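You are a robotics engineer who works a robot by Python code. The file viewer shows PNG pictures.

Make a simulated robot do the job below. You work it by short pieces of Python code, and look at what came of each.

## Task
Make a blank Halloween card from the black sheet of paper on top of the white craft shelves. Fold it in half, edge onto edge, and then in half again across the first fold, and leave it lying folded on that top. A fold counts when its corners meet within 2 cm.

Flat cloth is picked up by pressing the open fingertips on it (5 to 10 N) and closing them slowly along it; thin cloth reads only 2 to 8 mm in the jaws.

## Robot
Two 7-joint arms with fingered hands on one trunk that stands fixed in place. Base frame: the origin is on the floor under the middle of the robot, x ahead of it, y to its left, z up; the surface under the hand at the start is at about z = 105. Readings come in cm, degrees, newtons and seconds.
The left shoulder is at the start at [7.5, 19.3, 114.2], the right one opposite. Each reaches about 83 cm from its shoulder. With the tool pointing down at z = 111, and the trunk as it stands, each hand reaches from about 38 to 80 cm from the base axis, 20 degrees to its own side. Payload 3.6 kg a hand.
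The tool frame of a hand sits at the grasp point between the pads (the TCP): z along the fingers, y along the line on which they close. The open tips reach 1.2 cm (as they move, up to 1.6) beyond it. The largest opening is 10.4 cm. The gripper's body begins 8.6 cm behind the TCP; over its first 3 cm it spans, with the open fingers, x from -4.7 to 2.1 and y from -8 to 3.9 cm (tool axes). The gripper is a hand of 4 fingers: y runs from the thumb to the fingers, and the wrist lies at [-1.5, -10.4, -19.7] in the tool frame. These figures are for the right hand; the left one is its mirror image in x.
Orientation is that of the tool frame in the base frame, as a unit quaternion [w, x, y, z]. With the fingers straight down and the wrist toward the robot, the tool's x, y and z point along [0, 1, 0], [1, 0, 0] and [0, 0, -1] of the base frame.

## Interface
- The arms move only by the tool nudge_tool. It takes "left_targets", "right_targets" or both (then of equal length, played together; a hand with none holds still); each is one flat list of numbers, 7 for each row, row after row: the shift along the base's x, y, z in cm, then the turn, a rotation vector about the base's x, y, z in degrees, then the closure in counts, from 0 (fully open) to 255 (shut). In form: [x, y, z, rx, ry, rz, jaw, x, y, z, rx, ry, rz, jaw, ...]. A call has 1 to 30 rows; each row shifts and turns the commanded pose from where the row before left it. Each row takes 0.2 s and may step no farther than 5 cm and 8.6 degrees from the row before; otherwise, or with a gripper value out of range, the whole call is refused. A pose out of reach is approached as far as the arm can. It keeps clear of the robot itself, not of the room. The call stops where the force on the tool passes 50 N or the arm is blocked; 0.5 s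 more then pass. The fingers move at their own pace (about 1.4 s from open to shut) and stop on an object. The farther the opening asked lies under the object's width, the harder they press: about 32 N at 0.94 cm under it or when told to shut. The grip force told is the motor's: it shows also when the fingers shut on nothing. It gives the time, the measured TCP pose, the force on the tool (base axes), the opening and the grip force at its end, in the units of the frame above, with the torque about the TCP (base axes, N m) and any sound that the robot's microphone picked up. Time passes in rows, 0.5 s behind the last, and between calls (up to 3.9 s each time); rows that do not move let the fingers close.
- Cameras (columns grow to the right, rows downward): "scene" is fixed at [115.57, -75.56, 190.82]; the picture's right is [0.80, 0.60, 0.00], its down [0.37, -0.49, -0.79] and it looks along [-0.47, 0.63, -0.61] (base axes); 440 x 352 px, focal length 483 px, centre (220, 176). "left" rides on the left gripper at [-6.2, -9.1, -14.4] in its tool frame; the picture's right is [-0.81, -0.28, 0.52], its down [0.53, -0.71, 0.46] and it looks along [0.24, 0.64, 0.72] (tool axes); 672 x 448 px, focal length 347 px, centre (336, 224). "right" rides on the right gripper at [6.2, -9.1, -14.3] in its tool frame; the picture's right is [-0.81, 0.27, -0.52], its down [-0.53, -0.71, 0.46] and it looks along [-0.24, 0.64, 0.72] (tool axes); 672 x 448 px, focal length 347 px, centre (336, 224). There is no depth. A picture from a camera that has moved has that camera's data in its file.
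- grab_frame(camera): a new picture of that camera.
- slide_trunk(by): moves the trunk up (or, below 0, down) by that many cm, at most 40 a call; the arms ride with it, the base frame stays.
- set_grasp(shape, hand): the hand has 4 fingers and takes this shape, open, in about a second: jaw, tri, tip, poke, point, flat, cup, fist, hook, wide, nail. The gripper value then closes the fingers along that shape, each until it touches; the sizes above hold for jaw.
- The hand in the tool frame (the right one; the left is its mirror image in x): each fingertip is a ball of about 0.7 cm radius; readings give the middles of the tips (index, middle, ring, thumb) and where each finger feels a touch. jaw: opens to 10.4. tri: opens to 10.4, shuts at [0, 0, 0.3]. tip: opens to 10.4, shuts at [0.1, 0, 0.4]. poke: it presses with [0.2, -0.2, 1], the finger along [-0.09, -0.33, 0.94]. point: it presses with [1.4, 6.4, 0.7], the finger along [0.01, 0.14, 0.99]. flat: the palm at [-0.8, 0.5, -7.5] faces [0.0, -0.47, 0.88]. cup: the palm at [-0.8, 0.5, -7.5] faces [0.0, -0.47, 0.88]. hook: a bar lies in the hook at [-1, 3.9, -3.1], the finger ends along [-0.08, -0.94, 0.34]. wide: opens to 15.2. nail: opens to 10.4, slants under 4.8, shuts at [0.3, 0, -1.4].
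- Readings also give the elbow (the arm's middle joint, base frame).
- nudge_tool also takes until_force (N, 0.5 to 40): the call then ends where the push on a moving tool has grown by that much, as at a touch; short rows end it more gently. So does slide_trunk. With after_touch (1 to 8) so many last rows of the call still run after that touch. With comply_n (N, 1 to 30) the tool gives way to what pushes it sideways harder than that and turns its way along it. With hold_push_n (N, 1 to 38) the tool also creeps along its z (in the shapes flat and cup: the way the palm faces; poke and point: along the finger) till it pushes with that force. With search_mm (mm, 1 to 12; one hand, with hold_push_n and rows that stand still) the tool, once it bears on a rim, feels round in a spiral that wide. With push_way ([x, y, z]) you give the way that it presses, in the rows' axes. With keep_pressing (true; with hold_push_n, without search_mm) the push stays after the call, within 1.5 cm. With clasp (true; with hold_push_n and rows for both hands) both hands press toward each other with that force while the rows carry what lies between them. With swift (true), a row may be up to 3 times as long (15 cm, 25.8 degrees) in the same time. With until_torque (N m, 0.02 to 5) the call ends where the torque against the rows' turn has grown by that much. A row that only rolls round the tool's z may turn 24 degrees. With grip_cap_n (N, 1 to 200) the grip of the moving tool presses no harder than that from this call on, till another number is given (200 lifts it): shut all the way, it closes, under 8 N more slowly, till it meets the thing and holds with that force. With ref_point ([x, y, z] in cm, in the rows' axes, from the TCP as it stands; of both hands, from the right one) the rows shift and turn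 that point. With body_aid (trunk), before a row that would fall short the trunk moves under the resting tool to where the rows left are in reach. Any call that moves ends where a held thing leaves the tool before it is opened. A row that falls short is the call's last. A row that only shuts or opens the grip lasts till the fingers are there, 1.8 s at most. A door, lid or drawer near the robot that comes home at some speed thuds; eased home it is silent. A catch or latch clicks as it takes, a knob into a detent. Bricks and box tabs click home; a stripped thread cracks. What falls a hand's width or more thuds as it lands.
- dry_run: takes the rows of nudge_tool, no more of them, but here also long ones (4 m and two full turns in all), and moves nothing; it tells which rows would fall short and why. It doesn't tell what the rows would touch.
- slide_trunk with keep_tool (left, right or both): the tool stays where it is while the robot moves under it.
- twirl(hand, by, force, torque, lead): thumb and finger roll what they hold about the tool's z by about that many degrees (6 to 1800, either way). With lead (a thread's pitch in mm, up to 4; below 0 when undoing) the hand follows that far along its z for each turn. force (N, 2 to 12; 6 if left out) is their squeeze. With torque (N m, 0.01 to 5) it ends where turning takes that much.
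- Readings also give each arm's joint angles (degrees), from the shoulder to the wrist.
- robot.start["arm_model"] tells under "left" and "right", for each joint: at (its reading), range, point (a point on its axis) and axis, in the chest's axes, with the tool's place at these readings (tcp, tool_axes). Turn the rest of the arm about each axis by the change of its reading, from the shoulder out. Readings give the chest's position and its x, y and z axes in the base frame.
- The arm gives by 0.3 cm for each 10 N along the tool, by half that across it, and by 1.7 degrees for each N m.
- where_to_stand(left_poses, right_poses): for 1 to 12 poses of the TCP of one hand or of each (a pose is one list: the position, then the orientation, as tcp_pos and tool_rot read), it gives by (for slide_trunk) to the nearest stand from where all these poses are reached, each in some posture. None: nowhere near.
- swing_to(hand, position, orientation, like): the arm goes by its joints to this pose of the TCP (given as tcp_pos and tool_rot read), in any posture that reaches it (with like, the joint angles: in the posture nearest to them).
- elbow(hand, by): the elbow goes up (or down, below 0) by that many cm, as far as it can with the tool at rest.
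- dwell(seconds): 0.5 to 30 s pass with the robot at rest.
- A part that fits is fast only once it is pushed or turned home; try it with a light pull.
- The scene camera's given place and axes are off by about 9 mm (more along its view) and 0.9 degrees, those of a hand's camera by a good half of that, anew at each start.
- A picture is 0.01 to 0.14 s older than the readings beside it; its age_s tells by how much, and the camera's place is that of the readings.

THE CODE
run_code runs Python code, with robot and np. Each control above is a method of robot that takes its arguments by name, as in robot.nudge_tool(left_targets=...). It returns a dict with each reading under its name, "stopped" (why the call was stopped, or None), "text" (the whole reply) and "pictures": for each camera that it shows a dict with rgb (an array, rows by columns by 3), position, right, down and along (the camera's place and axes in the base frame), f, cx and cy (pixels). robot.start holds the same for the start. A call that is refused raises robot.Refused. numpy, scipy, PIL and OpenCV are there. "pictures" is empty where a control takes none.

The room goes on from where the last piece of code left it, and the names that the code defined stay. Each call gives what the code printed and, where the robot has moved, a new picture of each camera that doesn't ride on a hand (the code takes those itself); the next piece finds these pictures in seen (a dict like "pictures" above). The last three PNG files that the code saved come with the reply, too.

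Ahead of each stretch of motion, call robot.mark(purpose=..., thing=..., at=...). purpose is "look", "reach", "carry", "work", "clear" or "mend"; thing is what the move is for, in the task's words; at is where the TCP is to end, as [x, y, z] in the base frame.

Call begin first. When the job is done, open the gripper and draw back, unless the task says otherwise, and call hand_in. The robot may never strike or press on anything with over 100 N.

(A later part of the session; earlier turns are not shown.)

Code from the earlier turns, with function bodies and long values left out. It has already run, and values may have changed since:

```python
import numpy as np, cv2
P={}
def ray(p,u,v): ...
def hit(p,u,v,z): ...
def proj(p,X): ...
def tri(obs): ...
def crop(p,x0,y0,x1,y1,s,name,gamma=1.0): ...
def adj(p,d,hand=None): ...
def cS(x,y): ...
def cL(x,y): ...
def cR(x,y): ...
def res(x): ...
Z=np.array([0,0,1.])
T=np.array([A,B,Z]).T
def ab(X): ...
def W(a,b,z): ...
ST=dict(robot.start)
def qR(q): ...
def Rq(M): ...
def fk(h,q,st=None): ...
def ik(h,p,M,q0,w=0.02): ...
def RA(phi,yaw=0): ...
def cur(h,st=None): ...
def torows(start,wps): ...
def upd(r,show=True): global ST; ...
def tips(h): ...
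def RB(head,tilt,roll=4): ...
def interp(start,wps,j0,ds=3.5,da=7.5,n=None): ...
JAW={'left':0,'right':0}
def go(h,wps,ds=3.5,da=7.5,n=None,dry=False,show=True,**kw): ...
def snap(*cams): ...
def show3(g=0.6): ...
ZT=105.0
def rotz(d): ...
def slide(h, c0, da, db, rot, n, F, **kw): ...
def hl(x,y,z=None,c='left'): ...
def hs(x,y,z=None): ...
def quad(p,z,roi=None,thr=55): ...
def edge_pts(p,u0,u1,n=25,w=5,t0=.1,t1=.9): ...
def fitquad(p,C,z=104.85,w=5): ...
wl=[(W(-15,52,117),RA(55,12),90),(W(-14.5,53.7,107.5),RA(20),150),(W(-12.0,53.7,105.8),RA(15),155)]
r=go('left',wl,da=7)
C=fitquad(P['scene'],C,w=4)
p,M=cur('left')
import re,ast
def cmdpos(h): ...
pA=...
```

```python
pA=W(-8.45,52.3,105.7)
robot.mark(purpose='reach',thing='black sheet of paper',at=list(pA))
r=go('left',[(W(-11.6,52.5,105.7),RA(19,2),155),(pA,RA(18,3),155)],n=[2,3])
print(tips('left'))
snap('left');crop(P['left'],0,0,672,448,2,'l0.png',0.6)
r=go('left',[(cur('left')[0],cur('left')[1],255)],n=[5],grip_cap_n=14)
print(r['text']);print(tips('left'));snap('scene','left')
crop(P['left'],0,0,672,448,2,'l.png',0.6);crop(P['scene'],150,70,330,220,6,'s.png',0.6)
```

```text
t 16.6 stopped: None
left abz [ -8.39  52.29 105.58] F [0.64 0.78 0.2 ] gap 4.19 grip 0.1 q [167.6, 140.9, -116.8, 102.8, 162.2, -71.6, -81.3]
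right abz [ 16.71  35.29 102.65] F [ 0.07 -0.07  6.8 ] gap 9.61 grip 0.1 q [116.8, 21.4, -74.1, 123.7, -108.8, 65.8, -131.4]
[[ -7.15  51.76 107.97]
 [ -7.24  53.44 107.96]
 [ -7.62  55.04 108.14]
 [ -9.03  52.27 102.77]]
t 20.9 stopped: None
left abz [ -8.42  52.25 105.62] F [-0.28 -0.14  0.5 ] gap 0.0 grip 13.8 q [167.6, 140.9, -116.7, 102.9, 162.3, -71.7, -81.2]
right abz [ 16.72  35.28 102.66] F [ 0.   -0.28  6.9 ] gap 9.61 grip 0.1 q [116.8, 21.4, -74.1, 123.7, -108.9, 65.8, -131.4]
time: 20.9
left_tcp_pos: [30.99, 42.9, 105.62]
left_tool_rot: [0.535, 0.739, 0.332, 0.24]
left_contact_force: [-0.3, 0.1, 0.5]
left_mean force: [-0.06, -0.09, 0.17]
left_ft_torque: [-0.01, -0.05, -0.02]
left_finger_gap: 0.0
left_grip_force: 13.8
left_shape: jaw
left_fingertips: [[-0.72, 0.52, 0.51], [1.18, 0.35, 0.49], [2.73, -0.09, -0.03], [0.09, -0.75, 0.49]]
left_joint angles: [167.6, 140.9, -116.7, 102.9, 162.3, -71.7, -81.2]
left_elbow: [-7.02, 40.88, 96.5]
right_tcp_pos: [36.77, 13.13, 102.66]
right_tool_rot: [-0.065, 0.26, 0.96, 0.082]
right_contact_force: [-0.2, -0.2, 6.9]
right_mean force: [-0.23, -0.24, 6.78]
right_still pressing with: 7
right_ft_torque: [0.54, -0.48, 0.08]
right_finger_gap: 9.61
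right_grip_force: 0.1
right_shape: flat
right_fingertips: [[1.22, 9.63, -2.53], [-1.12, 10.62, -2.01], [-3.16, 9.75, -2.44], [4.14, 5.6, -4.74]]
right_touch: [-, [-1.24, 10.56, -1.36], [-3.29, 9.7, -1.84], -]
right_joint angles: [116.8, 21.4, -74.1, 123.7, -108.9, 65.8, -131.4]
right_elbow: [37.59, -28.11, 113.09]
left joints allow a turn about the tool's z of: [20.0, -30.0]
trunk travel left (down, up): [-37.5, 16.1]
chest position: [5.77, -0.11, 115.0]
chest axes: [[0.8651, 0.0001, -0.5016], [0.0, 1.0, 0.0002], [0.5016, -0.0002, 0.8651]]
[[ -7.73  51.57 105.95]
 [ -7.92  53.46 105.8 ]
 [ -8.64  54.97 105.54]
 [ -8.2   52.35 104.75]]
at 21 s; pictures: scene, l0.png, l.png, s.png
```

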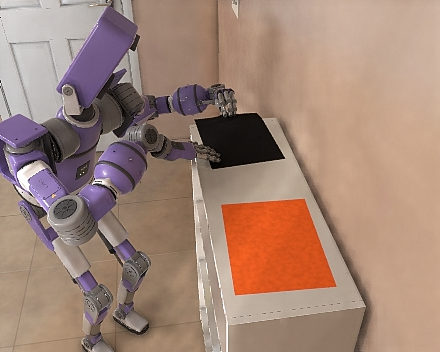

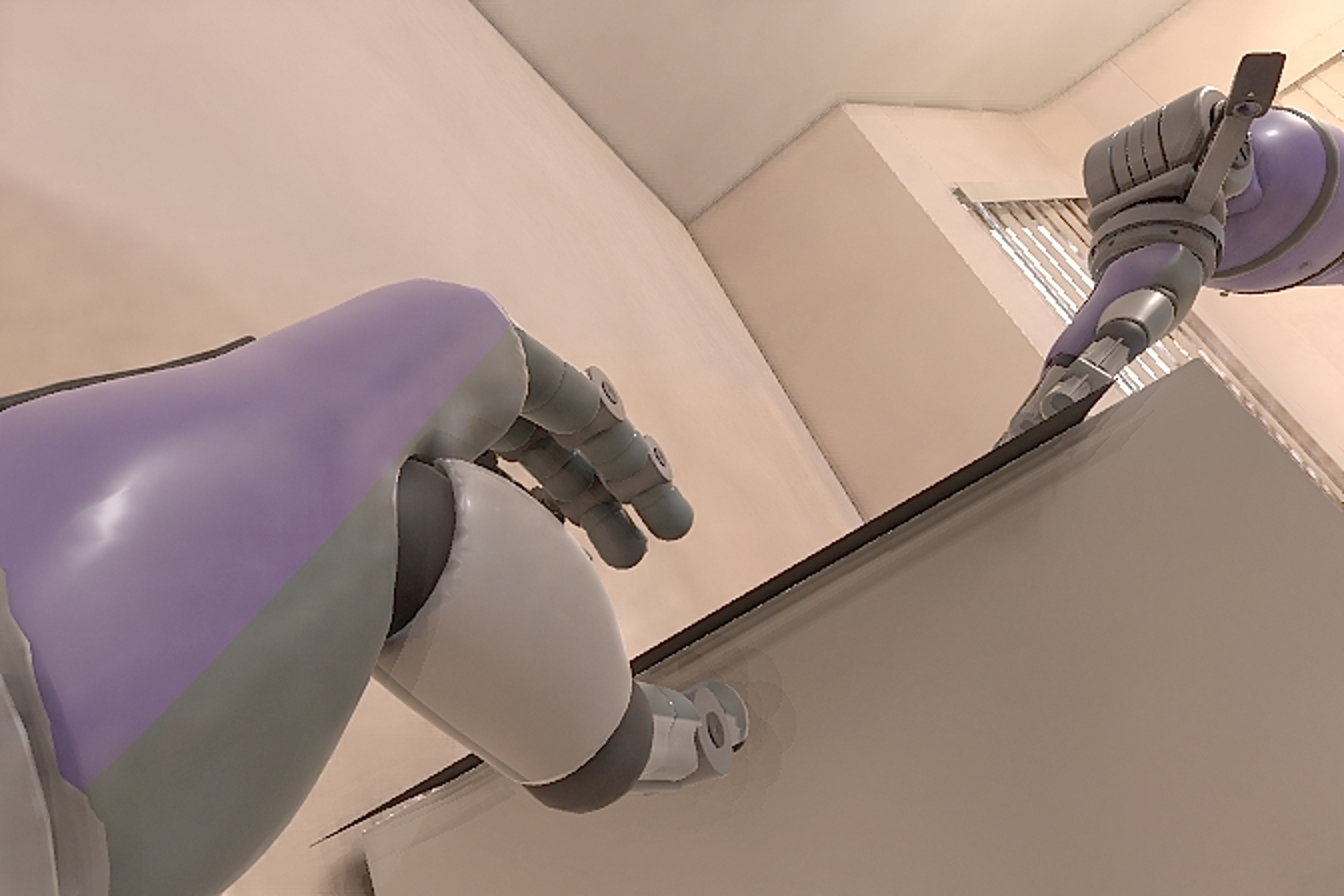

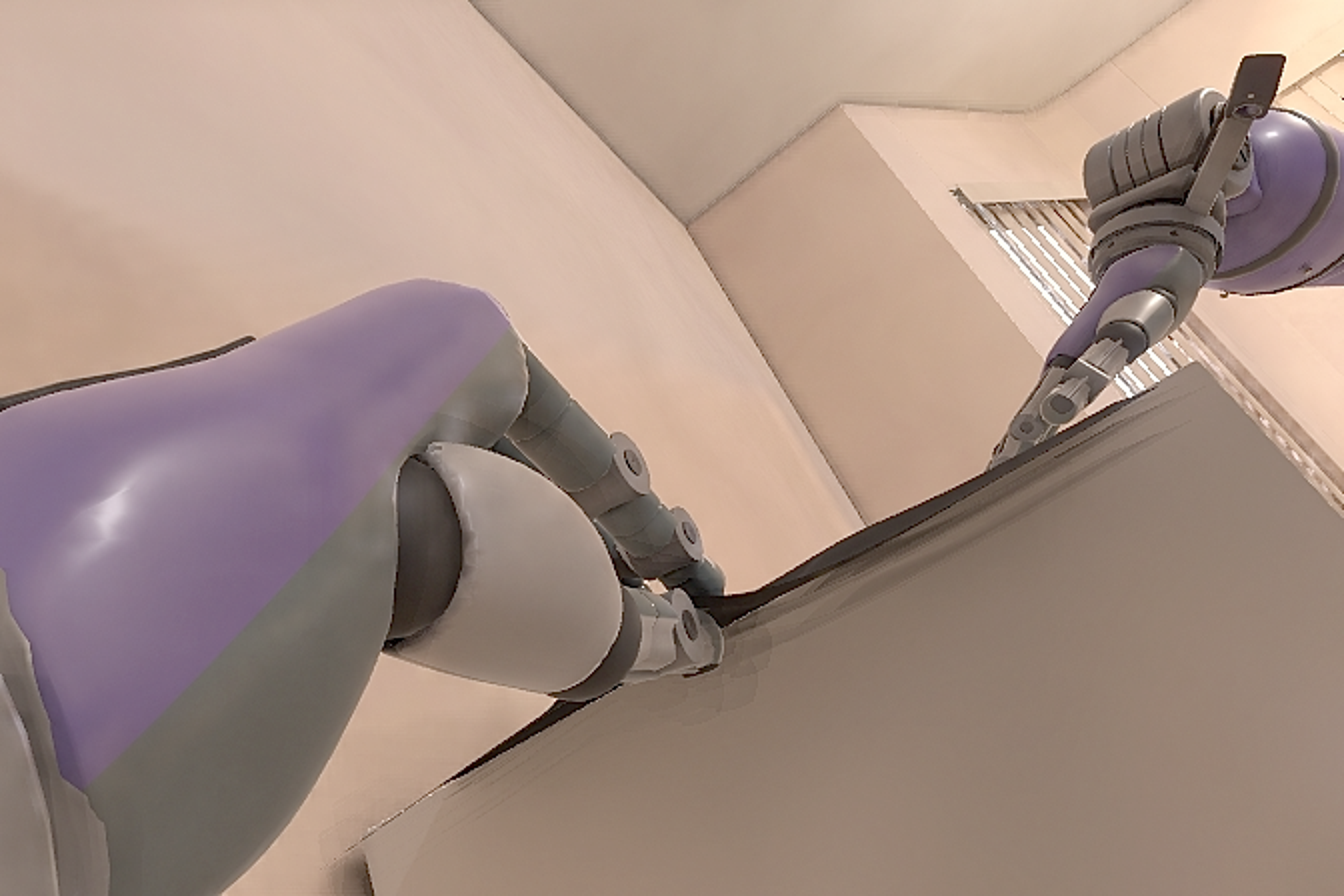

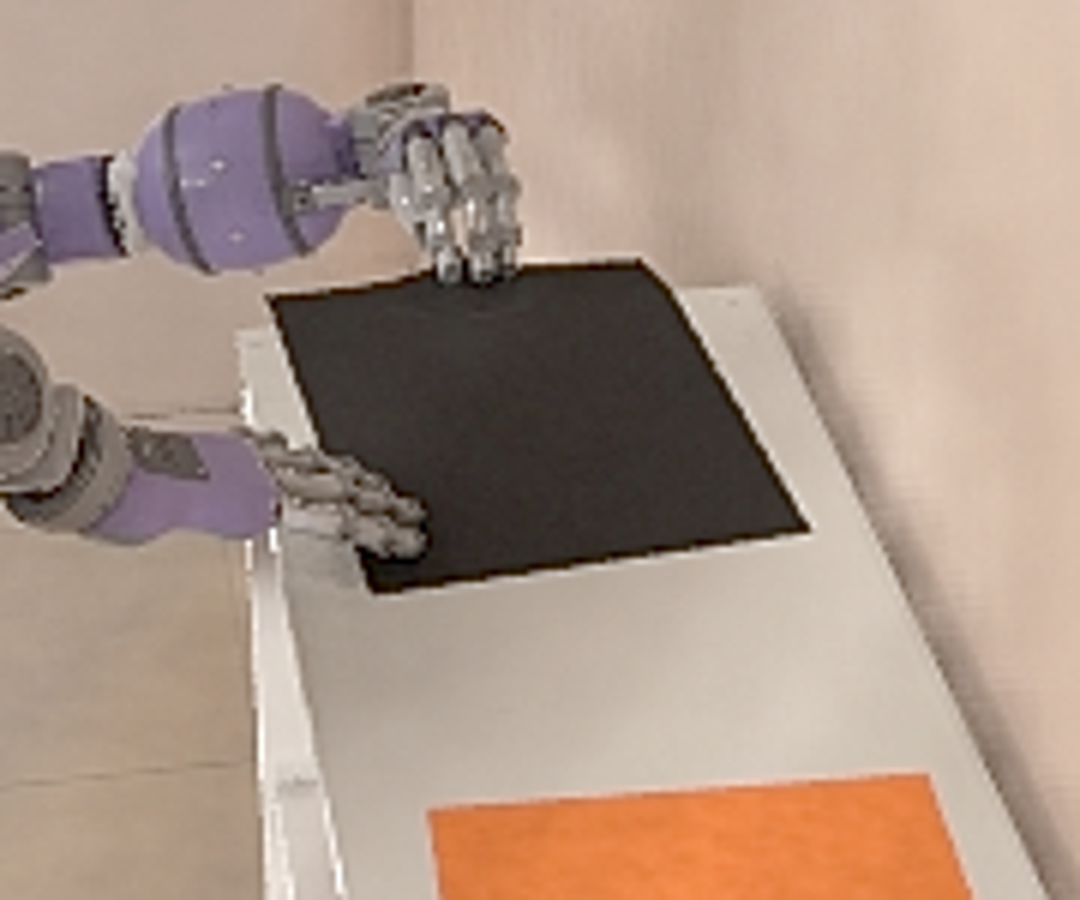

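```python
C=[hs(*u)[:2] for u in [(266,298),(642,258),(813,531),(370,597)]]
C=fitquad(P['scene'],C,w=4);print(C)
def frame(C):
    e=C[2]-C[3];ang=np.degrees(np.arctan2(-e[0],e[1]));return (C[2]+C[3])/2,ang
Rm,ang=frame(C);print(Rm,ang)
def uvw(u,v,h,Rm_=None,ang_=None):
    Rm_=Rm if Rm_ is None else Rm_;ang_=ang if ang_ is None else ang_
    return W(Rm_[0],Rm_[1],ZT)+rotz(ang_)@W(u,v,h)
def inuv(X): return T.T@(rotz(-ang)@(np.array(X)-W(Rm[0],Rm[1],ZT)))
p,M=cur('left');TIPA=np.array([0.1,-0.1,0.5]);print('pinch in sheet frame',inuv(p+M@TIPA))
def arc(th,Lh,d,r,v,phimax=148,phi0=18):
    t=np.radians(th);l0=Lh-r*t/2;l1=Lh-d-r*t/2
    M=RA(min(max(th+phi0*(1-th/90),th),phimax),ang)
    return (uvw(-l0-r*np.sin(t)-l1*np.cos(t),v,r*(1-np.cos(t))+l1*np.sin(t))-M@TIPA,M,255)
path=[arc(th,15.25,2.2,4,0.2) for th in range(6,181,6)]
print(robot.dry_run(left_targets=torows(cur('left'),path))['text'])
for w in path[:3]: print(inuv(w[0]+w[1]@TIPA))
```

```text
[[-8.32 40.34]
 [-9.89 63.15]
 [19.23 65.4 ]
 [21.05 42.59]]
[20.14 54.  ] 4.5546134448418325
pinch in sheet frame [-28.17   0.62   0.37]
every row is in reach
left fingertips at the last pose, as now bent (base frame): [[50.4, 24.3, 112.8], [51.9, 26.0, 112.8], [53.0, 27.1, 113.3], [50.7, 25.3, 113.6]]
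[-28.23   0.2    1.36]
[-28.02   0.2    2.71]
[-27.67   0.2    4.03]
at 21 s; pictures: scene
```

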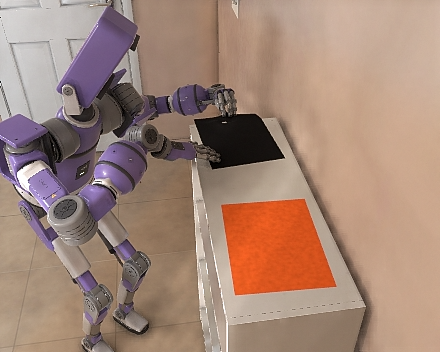

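```python
crop(seen['scene'],190,95,290,175,12,'s0.png',0.6)
snap('scene','left')
crop(P['scene'],190,95,290,175,12,'s.png',0.6);crop(P['left'],200,180,600,448,3,'l.png',0.5)
```

```text
at 21 s; pictures: s0.png, s.png, l.png
```

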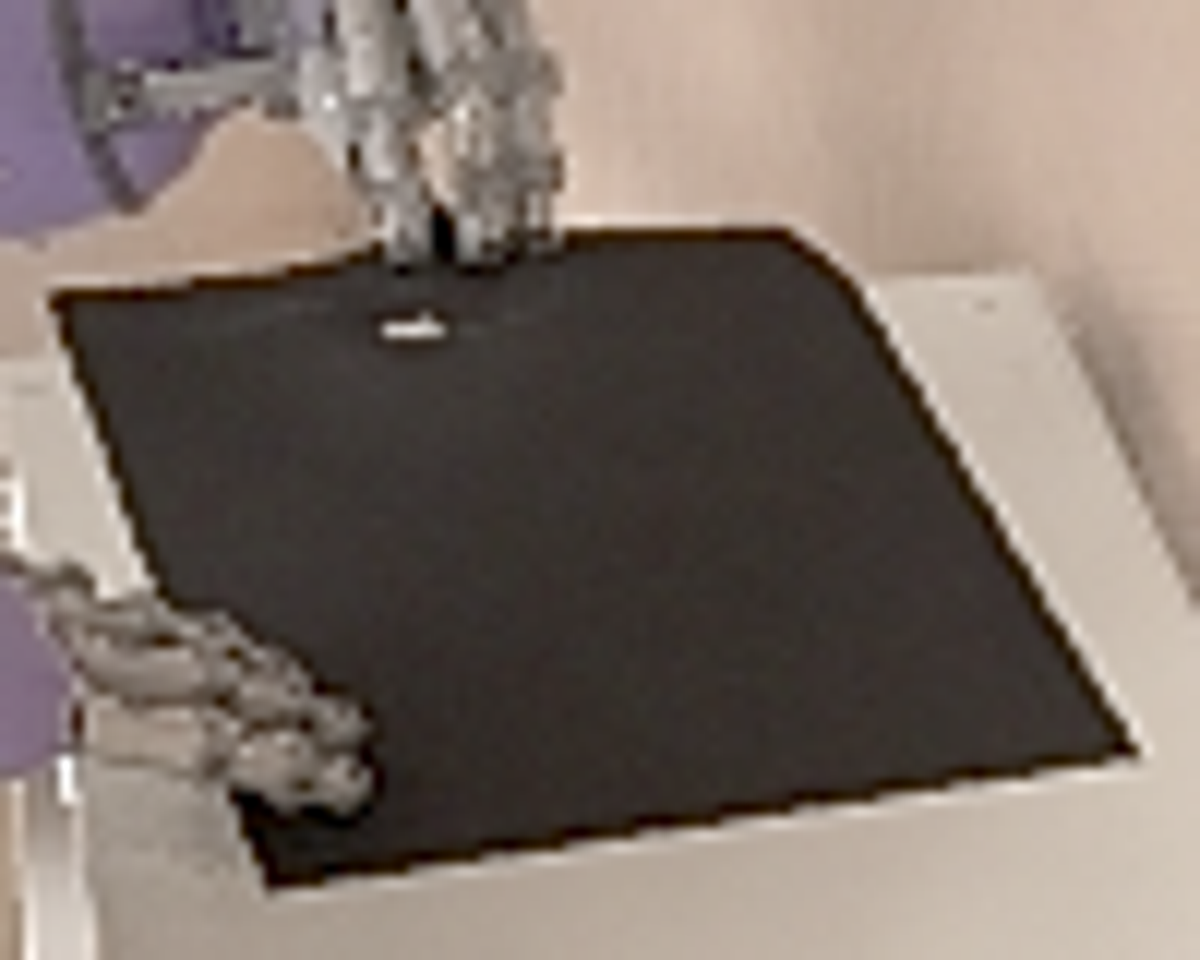

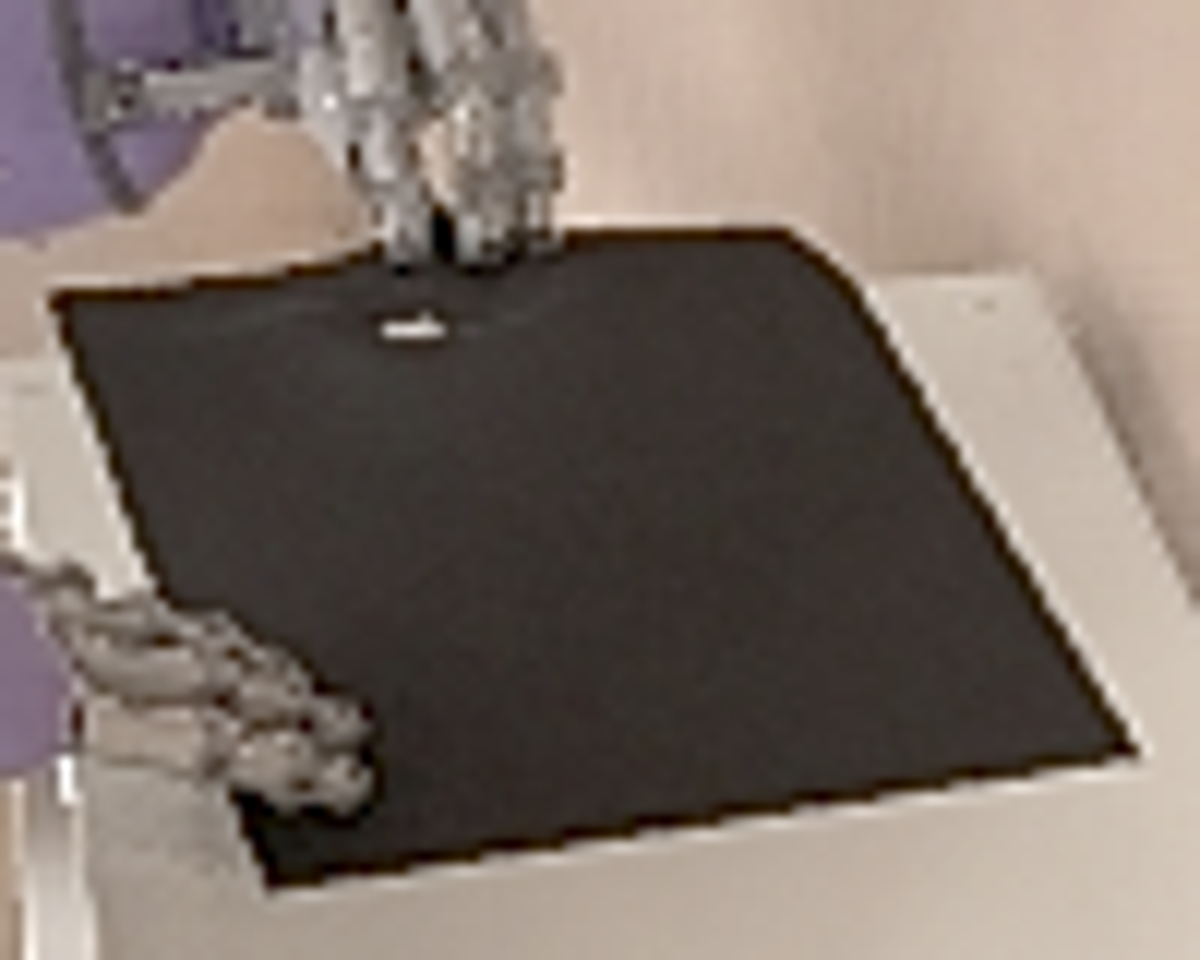

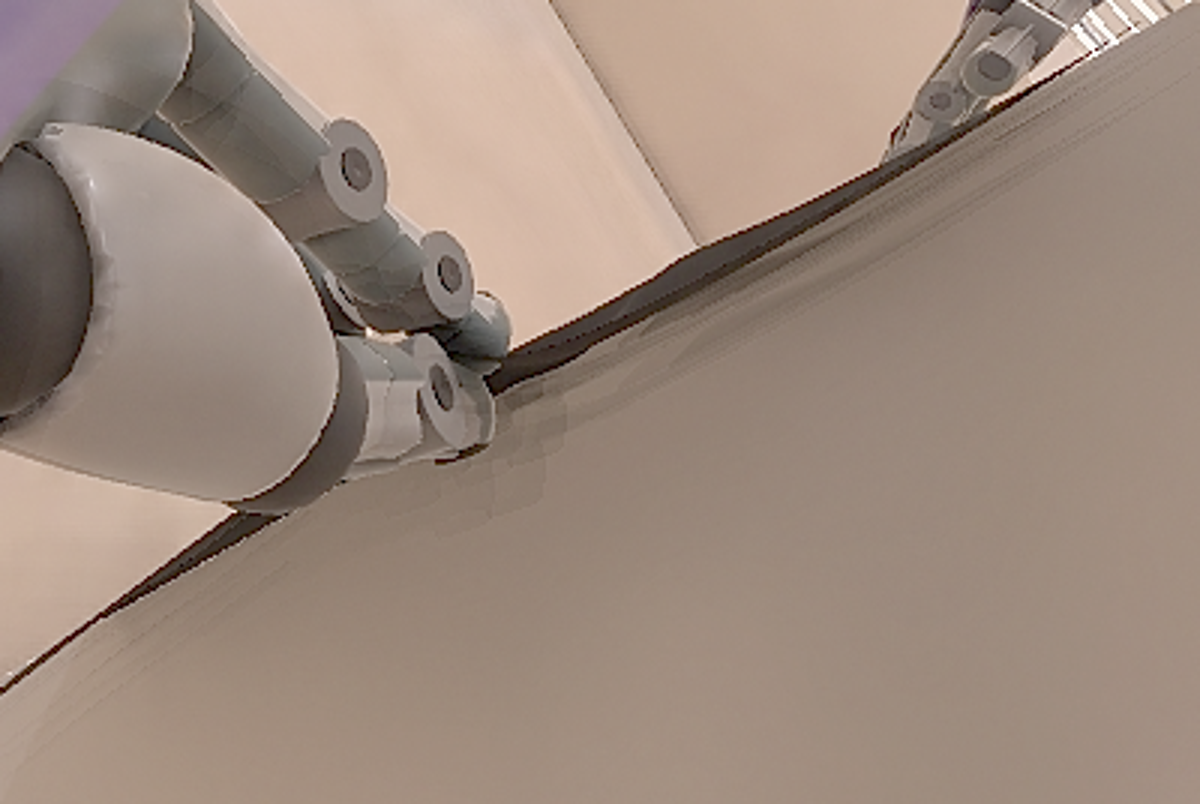

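```python
path=[arc(th,15.25,2.35,4,0.6) for th in range(6,91,6)]
robot.mark(purpose='work',thing='black sheet of paper',at=list(path[-1][0]))
r=go('left',path,n=[1]*len(path))
print(ST['left_fingertips'],ST.get('left_touch'));show3()
```

```text
t 24.0 stopped: stopped in row 11 (left hand): the force on the tool passed its limit at 93 N (the readings are from after the stop); the commanded pose is now the measured one
left abz [ -2.52  52.79 116.25] F [-0.35 -0.64  0.6 ] gap 0.0 grip 14.0 q [132.0, 111.5, -68.4, 110.2, 136.4, -69.9, -35.7]
right abz [ 16.66  35.36 102.75] F [-0.07 -0.78  3.1 ] gap 9.61 grip 0.1 q [116.4, 21.8, -74.1, 124.2, -109.7, 65.3, -131.3]
[[-1.17, 0.2, 0.47], [1.13, 0.16, 0.36], [2.73, -0.09, -0.03], [-0.12, -0.63, 0.4]] None
at 24 s; hardest force stop 93 N; pictures: scene, s.png, l.png, r.png
```

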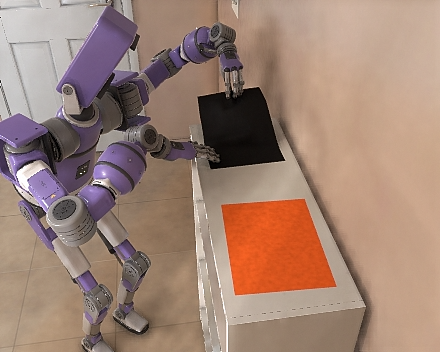

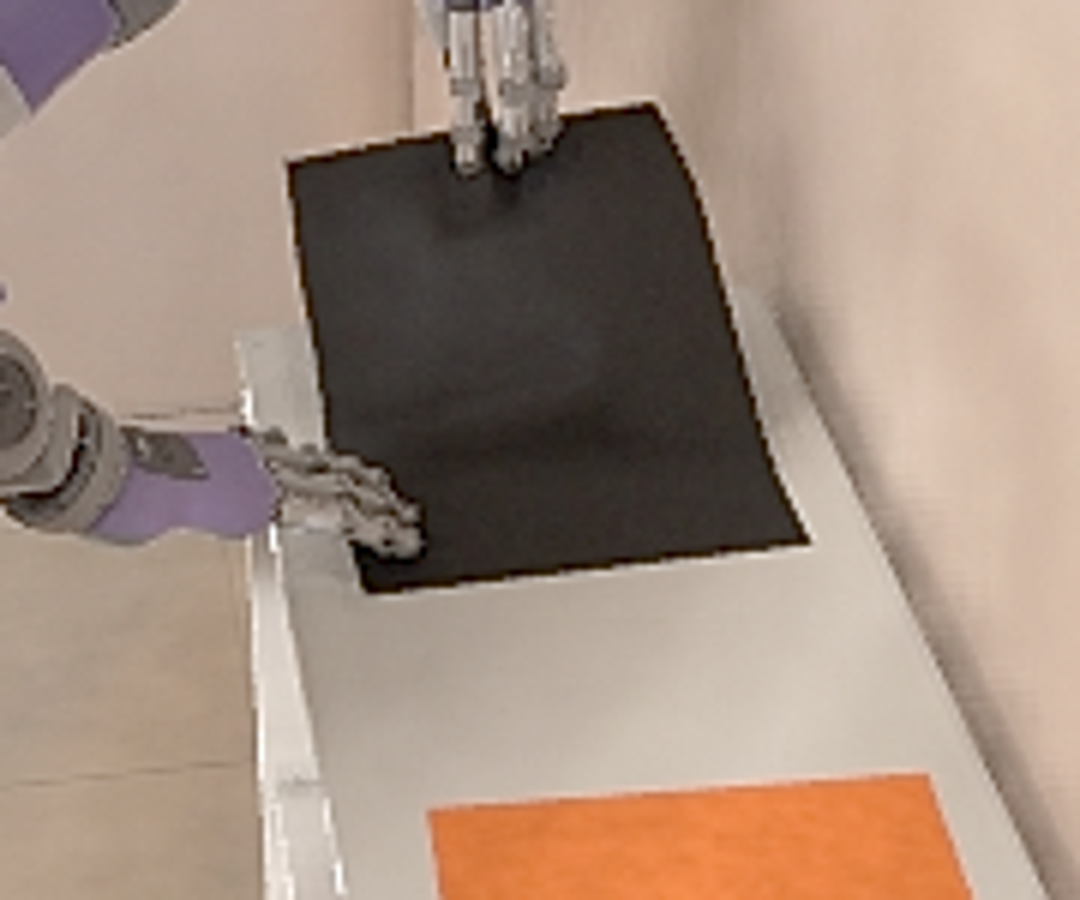

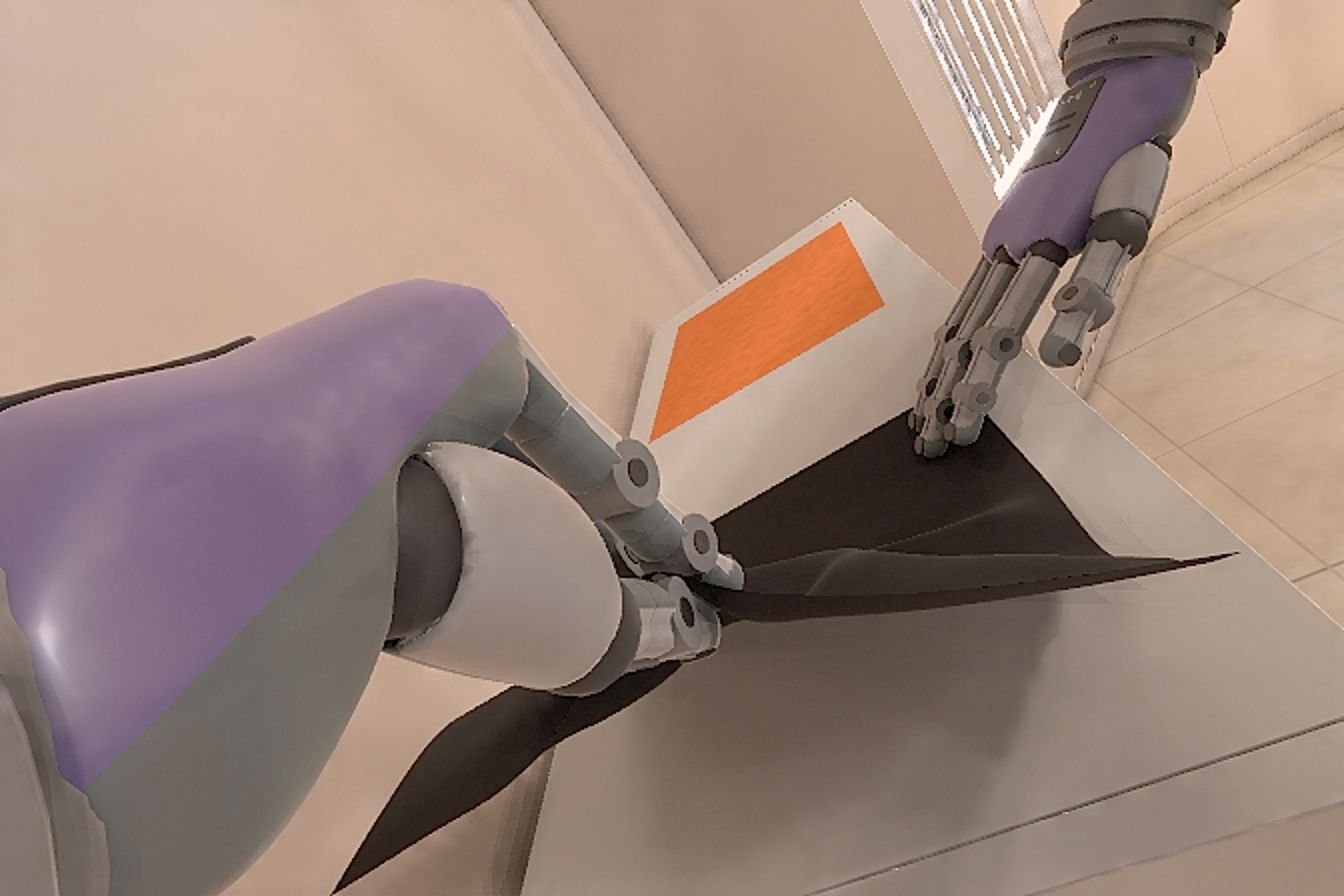

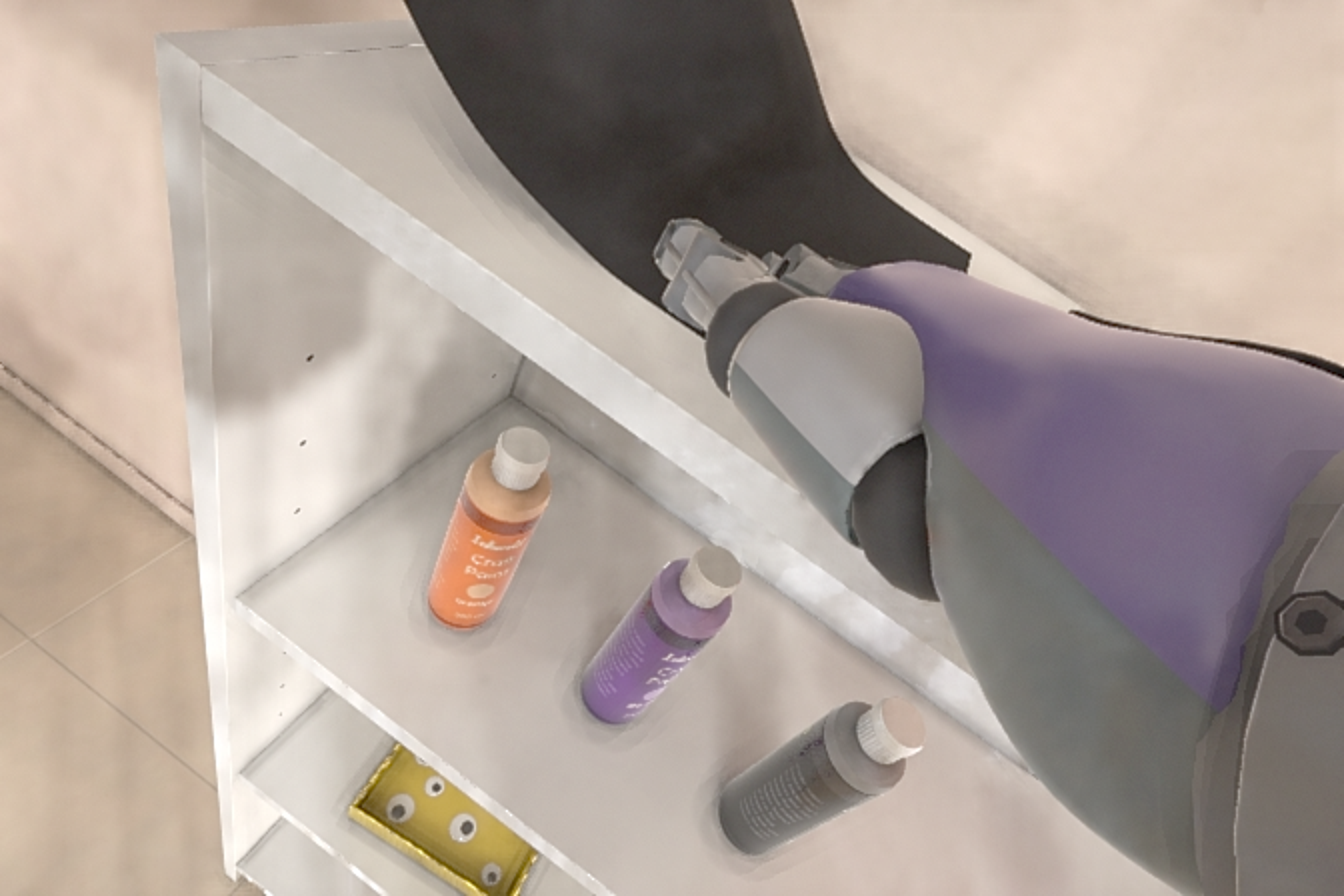

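```python
print(r['text'])
print(ab(fk('left',ST['left_joint angles'])[2].T).T)
crop(P['left'],240,200,480,360,5,'l.png',0.5)
crop(P['scene'],100,0,320,180,6,'s.png',0.7)
```

```text
time: 24.0
left_tcp_pos: [35.55, 39.11, 116.25]
left_tool_rot: [0.214, 0.883, 0.407, 0.096]
left_contact_force: [-0.7, -0.2, 0.6]
left_ft_torque: [-0.02, -0.03, -0.01]
left_finger_gap: 0.0
left_grip_force: 14.0
left_shape: jaw
left_fingertips: [[-1.17, 0.2, 0.47], [1.13, 0.16, 0.36], [2.73, -0.09, -0.03], [-0.12, -0.63, 0.4]]
left_joint angles: [132.0, 111.5, -68.4, 110.2, 136.4, -69.9, -35.7]
left_elbow: [-1.39, 49.2, 113.39]
right_tcp_pos: [36.78, 13.22, 102.75]
right_tool_rot: [-0.064, 0.26, 0.959, 0.089]
right_contact_force: [-0.6, -0.5, 3.1]
right_ft_torque: [0.28, -0.23, 0.04]
right_finger_gap: 9.61
right_grip_force: 0.1
right_shape: flat
right_fingertips: [[1.22, 9.63, -2.53], [-1.12, 10.48, -1.69], [-3.31, 9.69, -2.17], [4.14, 5.6, -4.74]]
right_joint angles: [116.4, 21.8, -74.1, 124.2, -109.7, 65.3, -131.3]
right_elbow: [37.56, -28.17, 112.87]
left joints allow a turn about the tool's z of: [80.0, -230.0]
trunk travel left (down, up): [-37.6, 16.0]
chest position: [5.77, -0.08, 115.35]
chest axes: [[0.8658, 0.0001, -0.5004], [0.0, 1.0, 0.0003], [0.5004, -0.0003, 0.8658]]
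stops so far: 1, the hardest at 93 N
stopped in row 11 (left hand): the force on the tool passed its limit at 93 N (the readings are from after the stop); the commanded pose is now the measured one
[[ -3.45  14.06 114.35]
 [ -8.26  18.87 114.35]
 [-16.79  22.65 113.64]
 [-35.81  33.78 113.56]
 [-32.47  41.18 118.8 ]
 [-20.74  52.87 129.24]
 [-15.8   53.24 126.83]]
at 24 s; pictures: l.png, s.png
```

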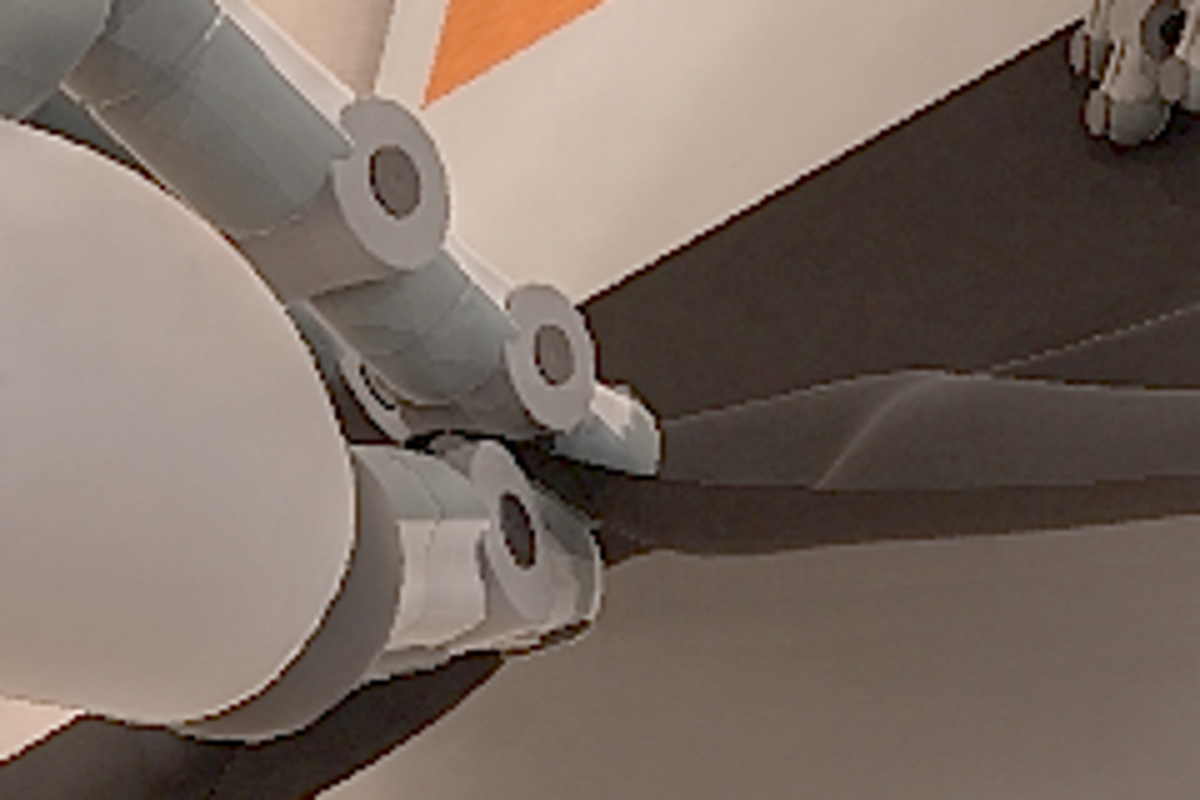

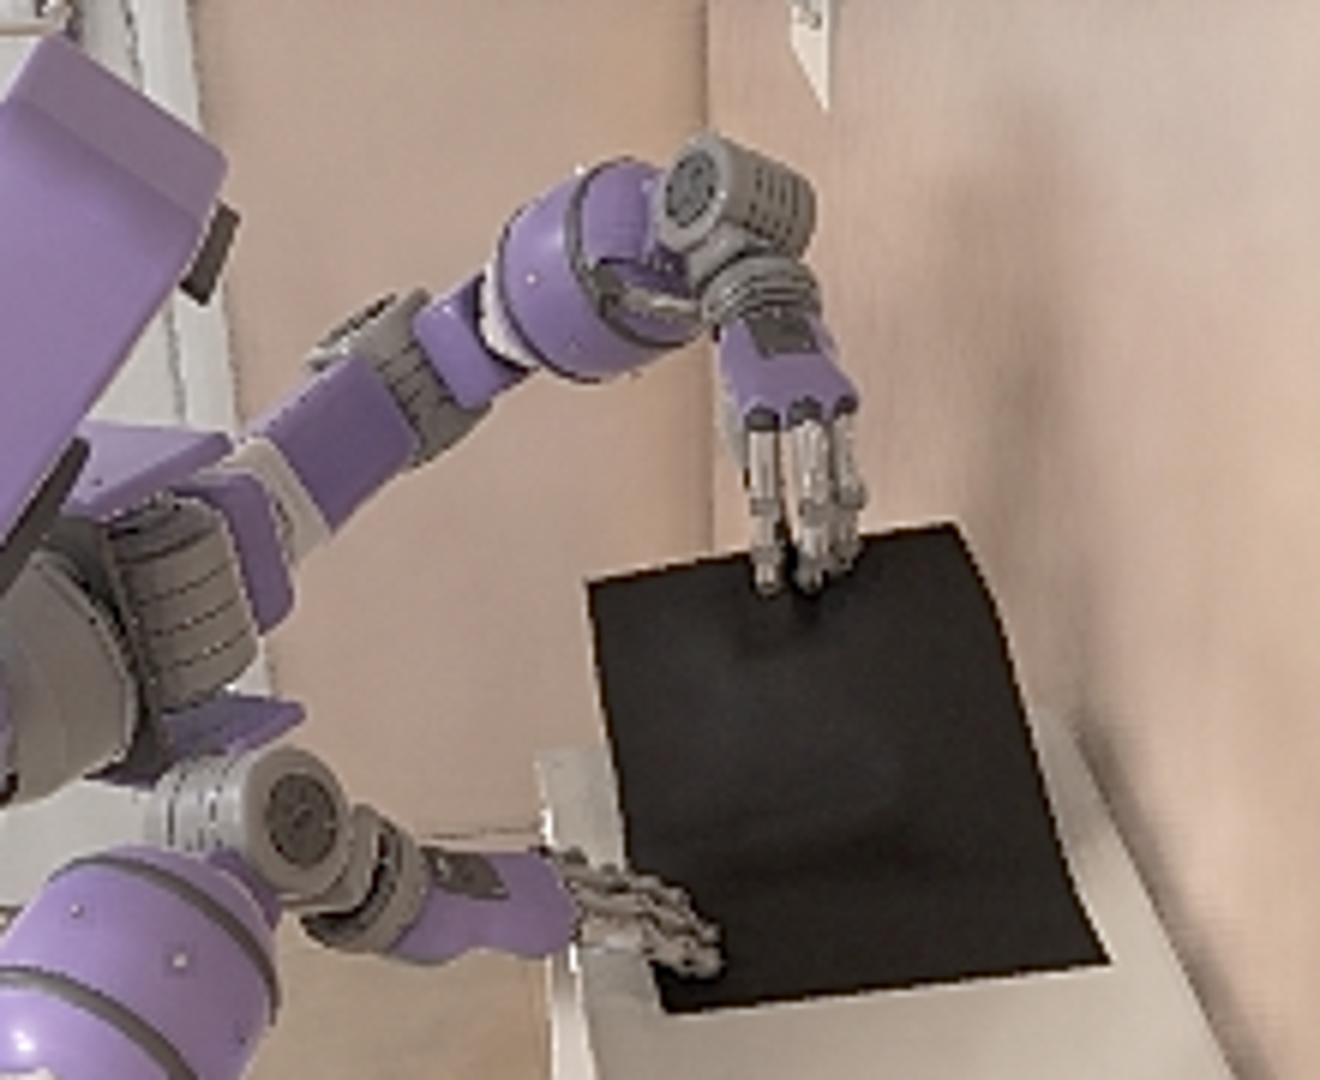

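```python
def go2(wl,wr,n,dry=False,**kw):
    sl,sr=cur('left'),cur('right')
    pl=interp(sl,wl,JAW['left'],n=n[0]);pr=interp(sr,wr,JAW['right'],n=n[1])
    while len(pl)<len(pr): pl.append(pl[-1])
    while len(pr)<len(pl): pr.append(pr[-1])
    a=dict(left_targets=torows(sl,pl),right_targets=torows(sr,pr))
    if dry: print(len(pl),robot.dry_run(**a)['text']);return
    r=upd(robot.nudge_tool(**a,**kw));JAW['left']=pl[-1][2];JAW['right']=pr[-1][2];return r
p,M=cur('left');print(inuv(p+M@TIPA))
path=[(p,M,255)]*2+[arc(th,15.25,2.35,4,0.6) for th in range(64,121,4)]
print(inuv(path[2][0]+path[2][1]@TIPA))
pr,Mr=cur('right')
robot.mark(purpose='work',thing='black sheet of paper',at=list(path[-1][0]))
r=go2(path,[(pr-0.12*Z,Mr,0)],([1]*len(path),[2]),grip_cap_n=4)
print(ST['left_fingertips']);show3()
```

```text
[-22.54   0.7   10.76]
[-21.29   0.6   11.83]
t 28.0 stopped: None
left abz [ 10.37  53.53 118.99] F [ 0.85 -0.28  1.  ] gap 0.0 grip 3.7 q [150.7, 52.9, -84.1, 81.4, 106.9, -115.4, -5.8]
right abz [ 16.71  35.24 102.54] F [0.42 0.14 2.6 ] gap 9.61 grip 0.1 q [116.3, 21.7, -74.3, 124.1, -109.6, 65.4, -131.3]
[[-0.72, 0.47, 0.46], [1.09, 0.32, 0.5], [2.8, -0.06, 0.11], [0.11, -0.46, 0.38]]
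at 28 s; pictures: scene, s.png, l.png, r.png
```

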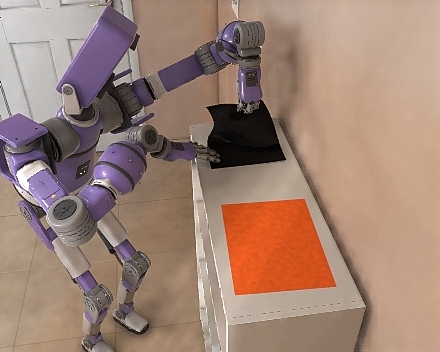

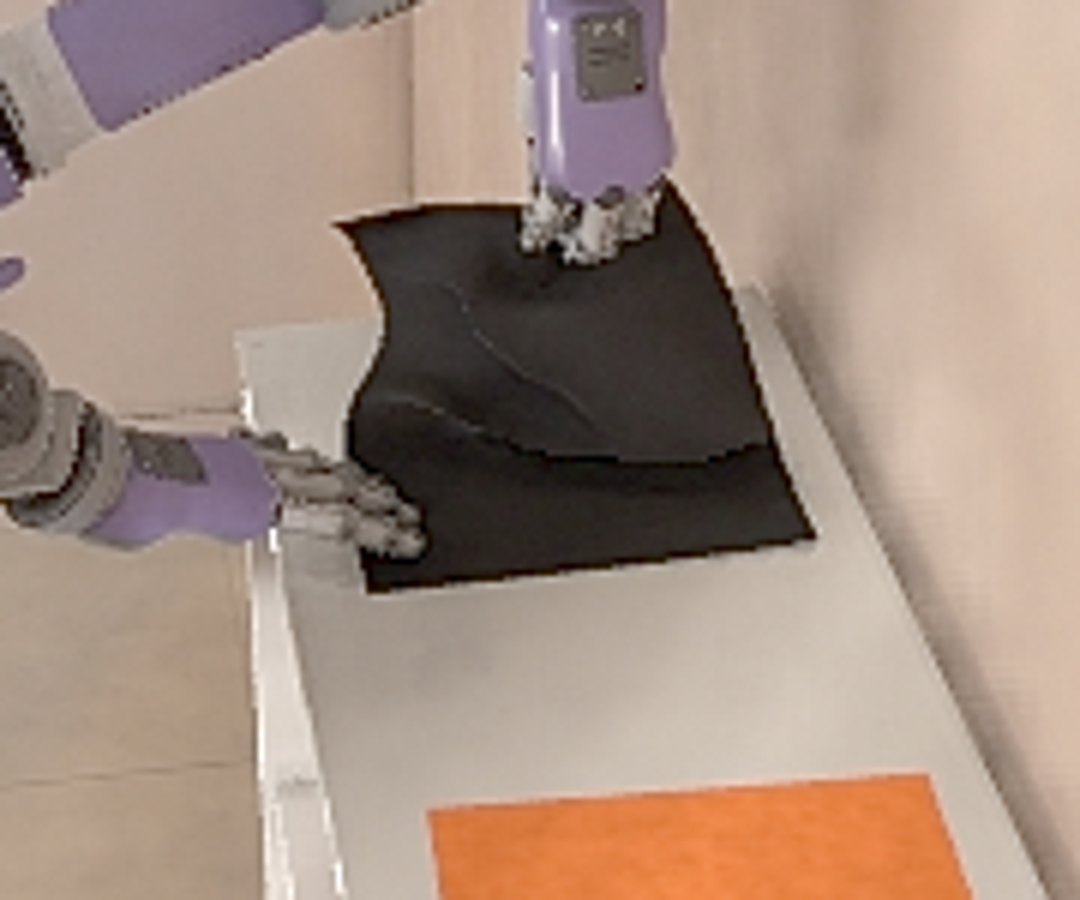

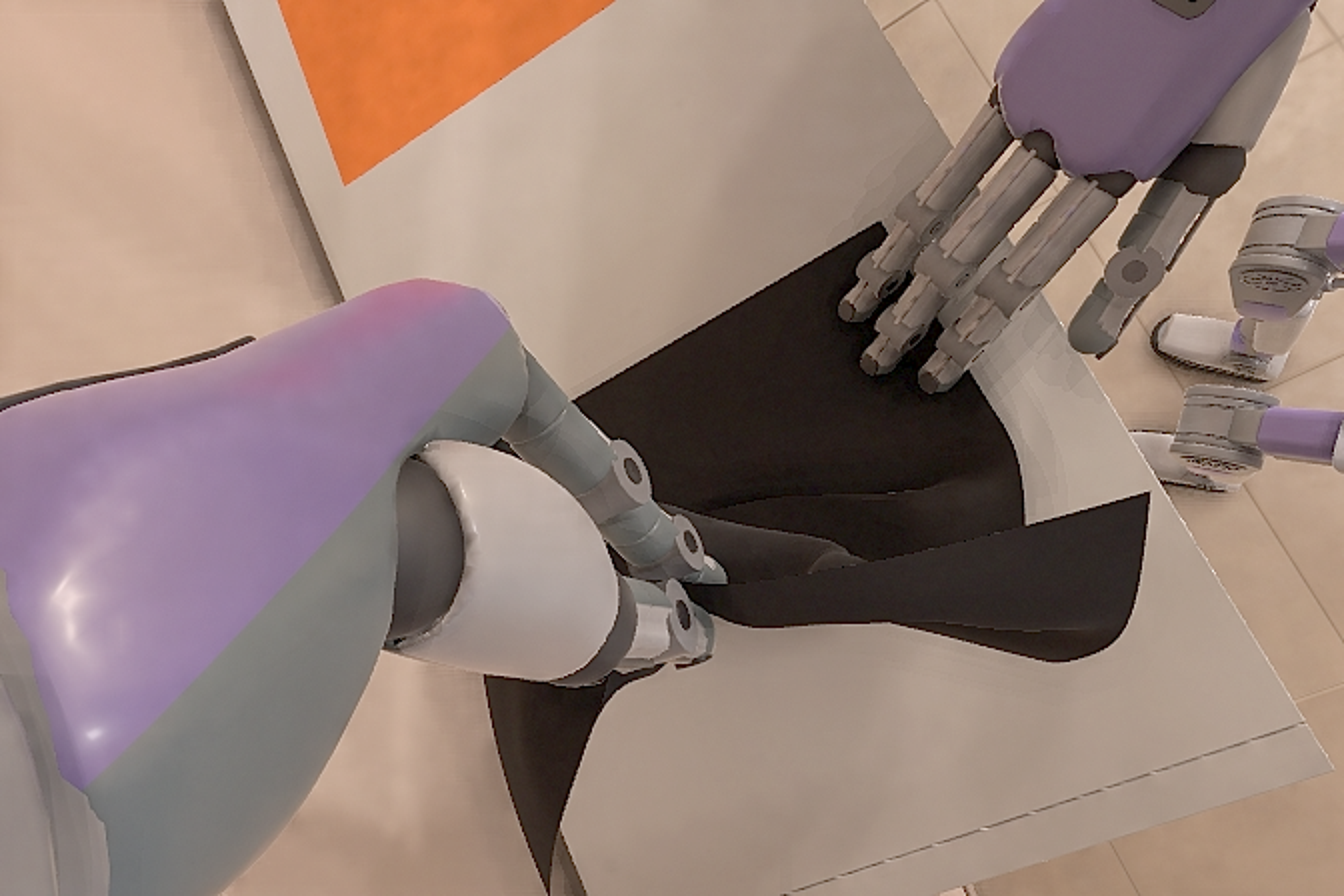

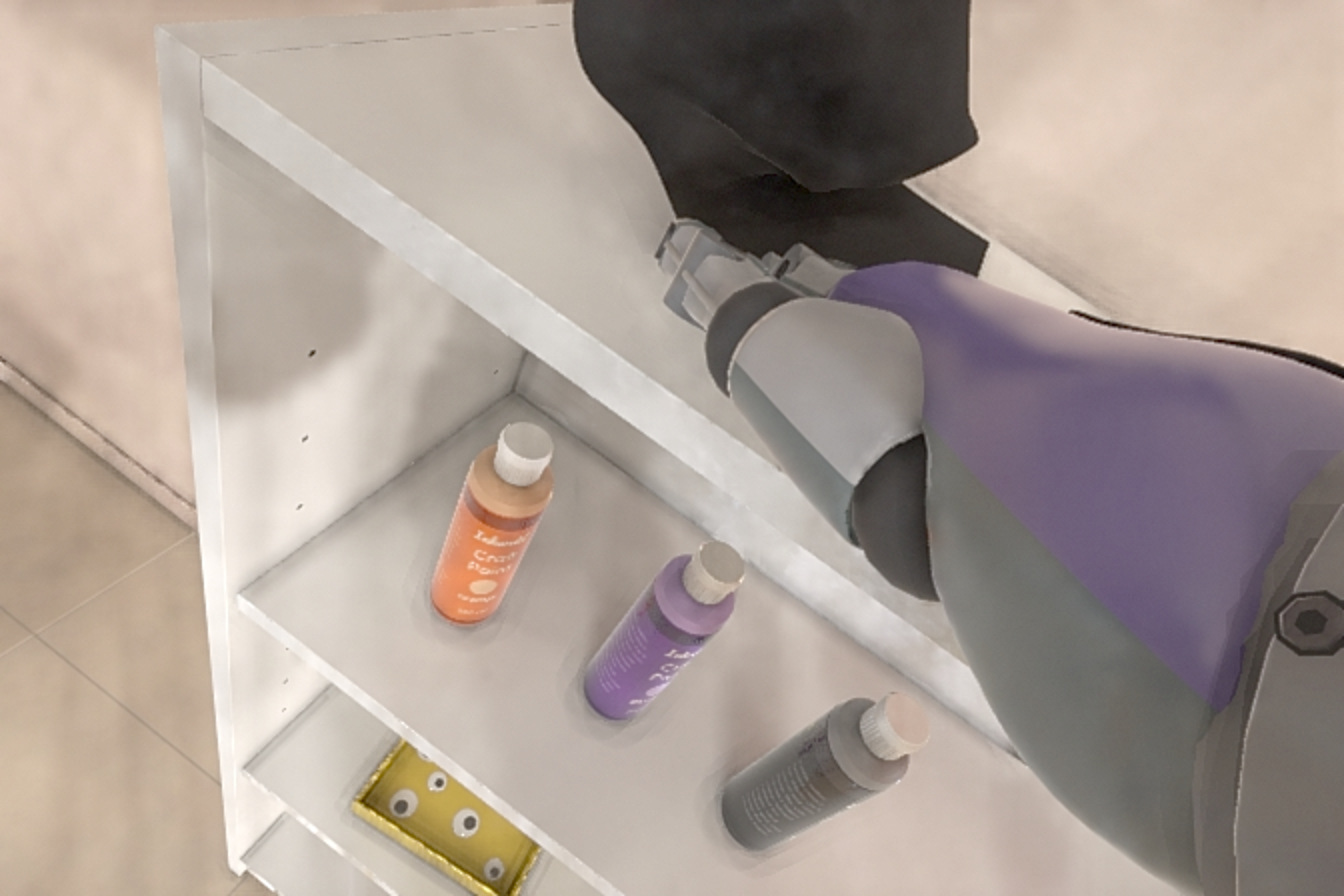

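```python
def S6(x,y): return (P['scene'],150+x/6,70+y/6)
def L2(x,y): return (P['left'],x/2,y/2)
def R2(x,y): return (P['right'],x/2,y/2)
def t3(*o):
    X,e=tri(list(o));return inuv(X),e
print('NL',t3(S6(334,224),L2(1150,492)))
print('NR',t3(S6(368,594),L2(880,222)))
print('FR',t3(S6(817,539),R2(989,243)))
print('far kink',t3(S6(768,445),R2(978,140)))
print('mid kink',t3(S6(640,463),R2(825,190)))
print('near bulge',t3(S6(385,330),R2(577,50)))
p,M=cur('left');print(inuv(p+M@TIPA),T.T@M)
for c in ['left','right','scene']: print(c,inuv(P[c]['position']))
crop(P['right'],250,0,550,160,4,'r.png',0.4);crop(P['left'],230,170,600,448,3,'l.png',0.4);crop(P['scene'],190,90,300,180,11,'s.png',0.45)
```

```text
NL (array([-13.5 , -10.23,  13.2 ]), [array([0.2, 0.1]), array([ 1.8, -0.3])])
NR (array([ -0.61, -11.4 ,  -0.47]), [array([0.7, 0. ]), array([ 2.3, -0.9])])
FR (array([ 1.54, 11.03,  0.55]), [array([-0.1,  0.1]), array([ 0.1, -0.4])])
far kink (array([-2.33,  9.52,  4.36]), [array([ 0.1, -1. ]), array([-0.5,  3.3])])
mid kink (array([-7.46,  4.46,  0.34]), [array([-0., -0.]), array([0., 0.])])
near bulge (array([-16.68,  -7.07,   4.06]), [array([0.1, 1.6]), array([-1., -9.])])
[-10.12   0.41  13.61] [[-0.08  0.86 -0.5 ]
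 [ 1.    0.07 -0.04]
 [-0.   -0.5  -0.86]]
left [-10.46  -5.74  30.95]
right [ -6.75 -29.92  11.65]
scene [112.48 -34.62  85.73]
at 28 s; pictures: r.png, l.png, s.png
```

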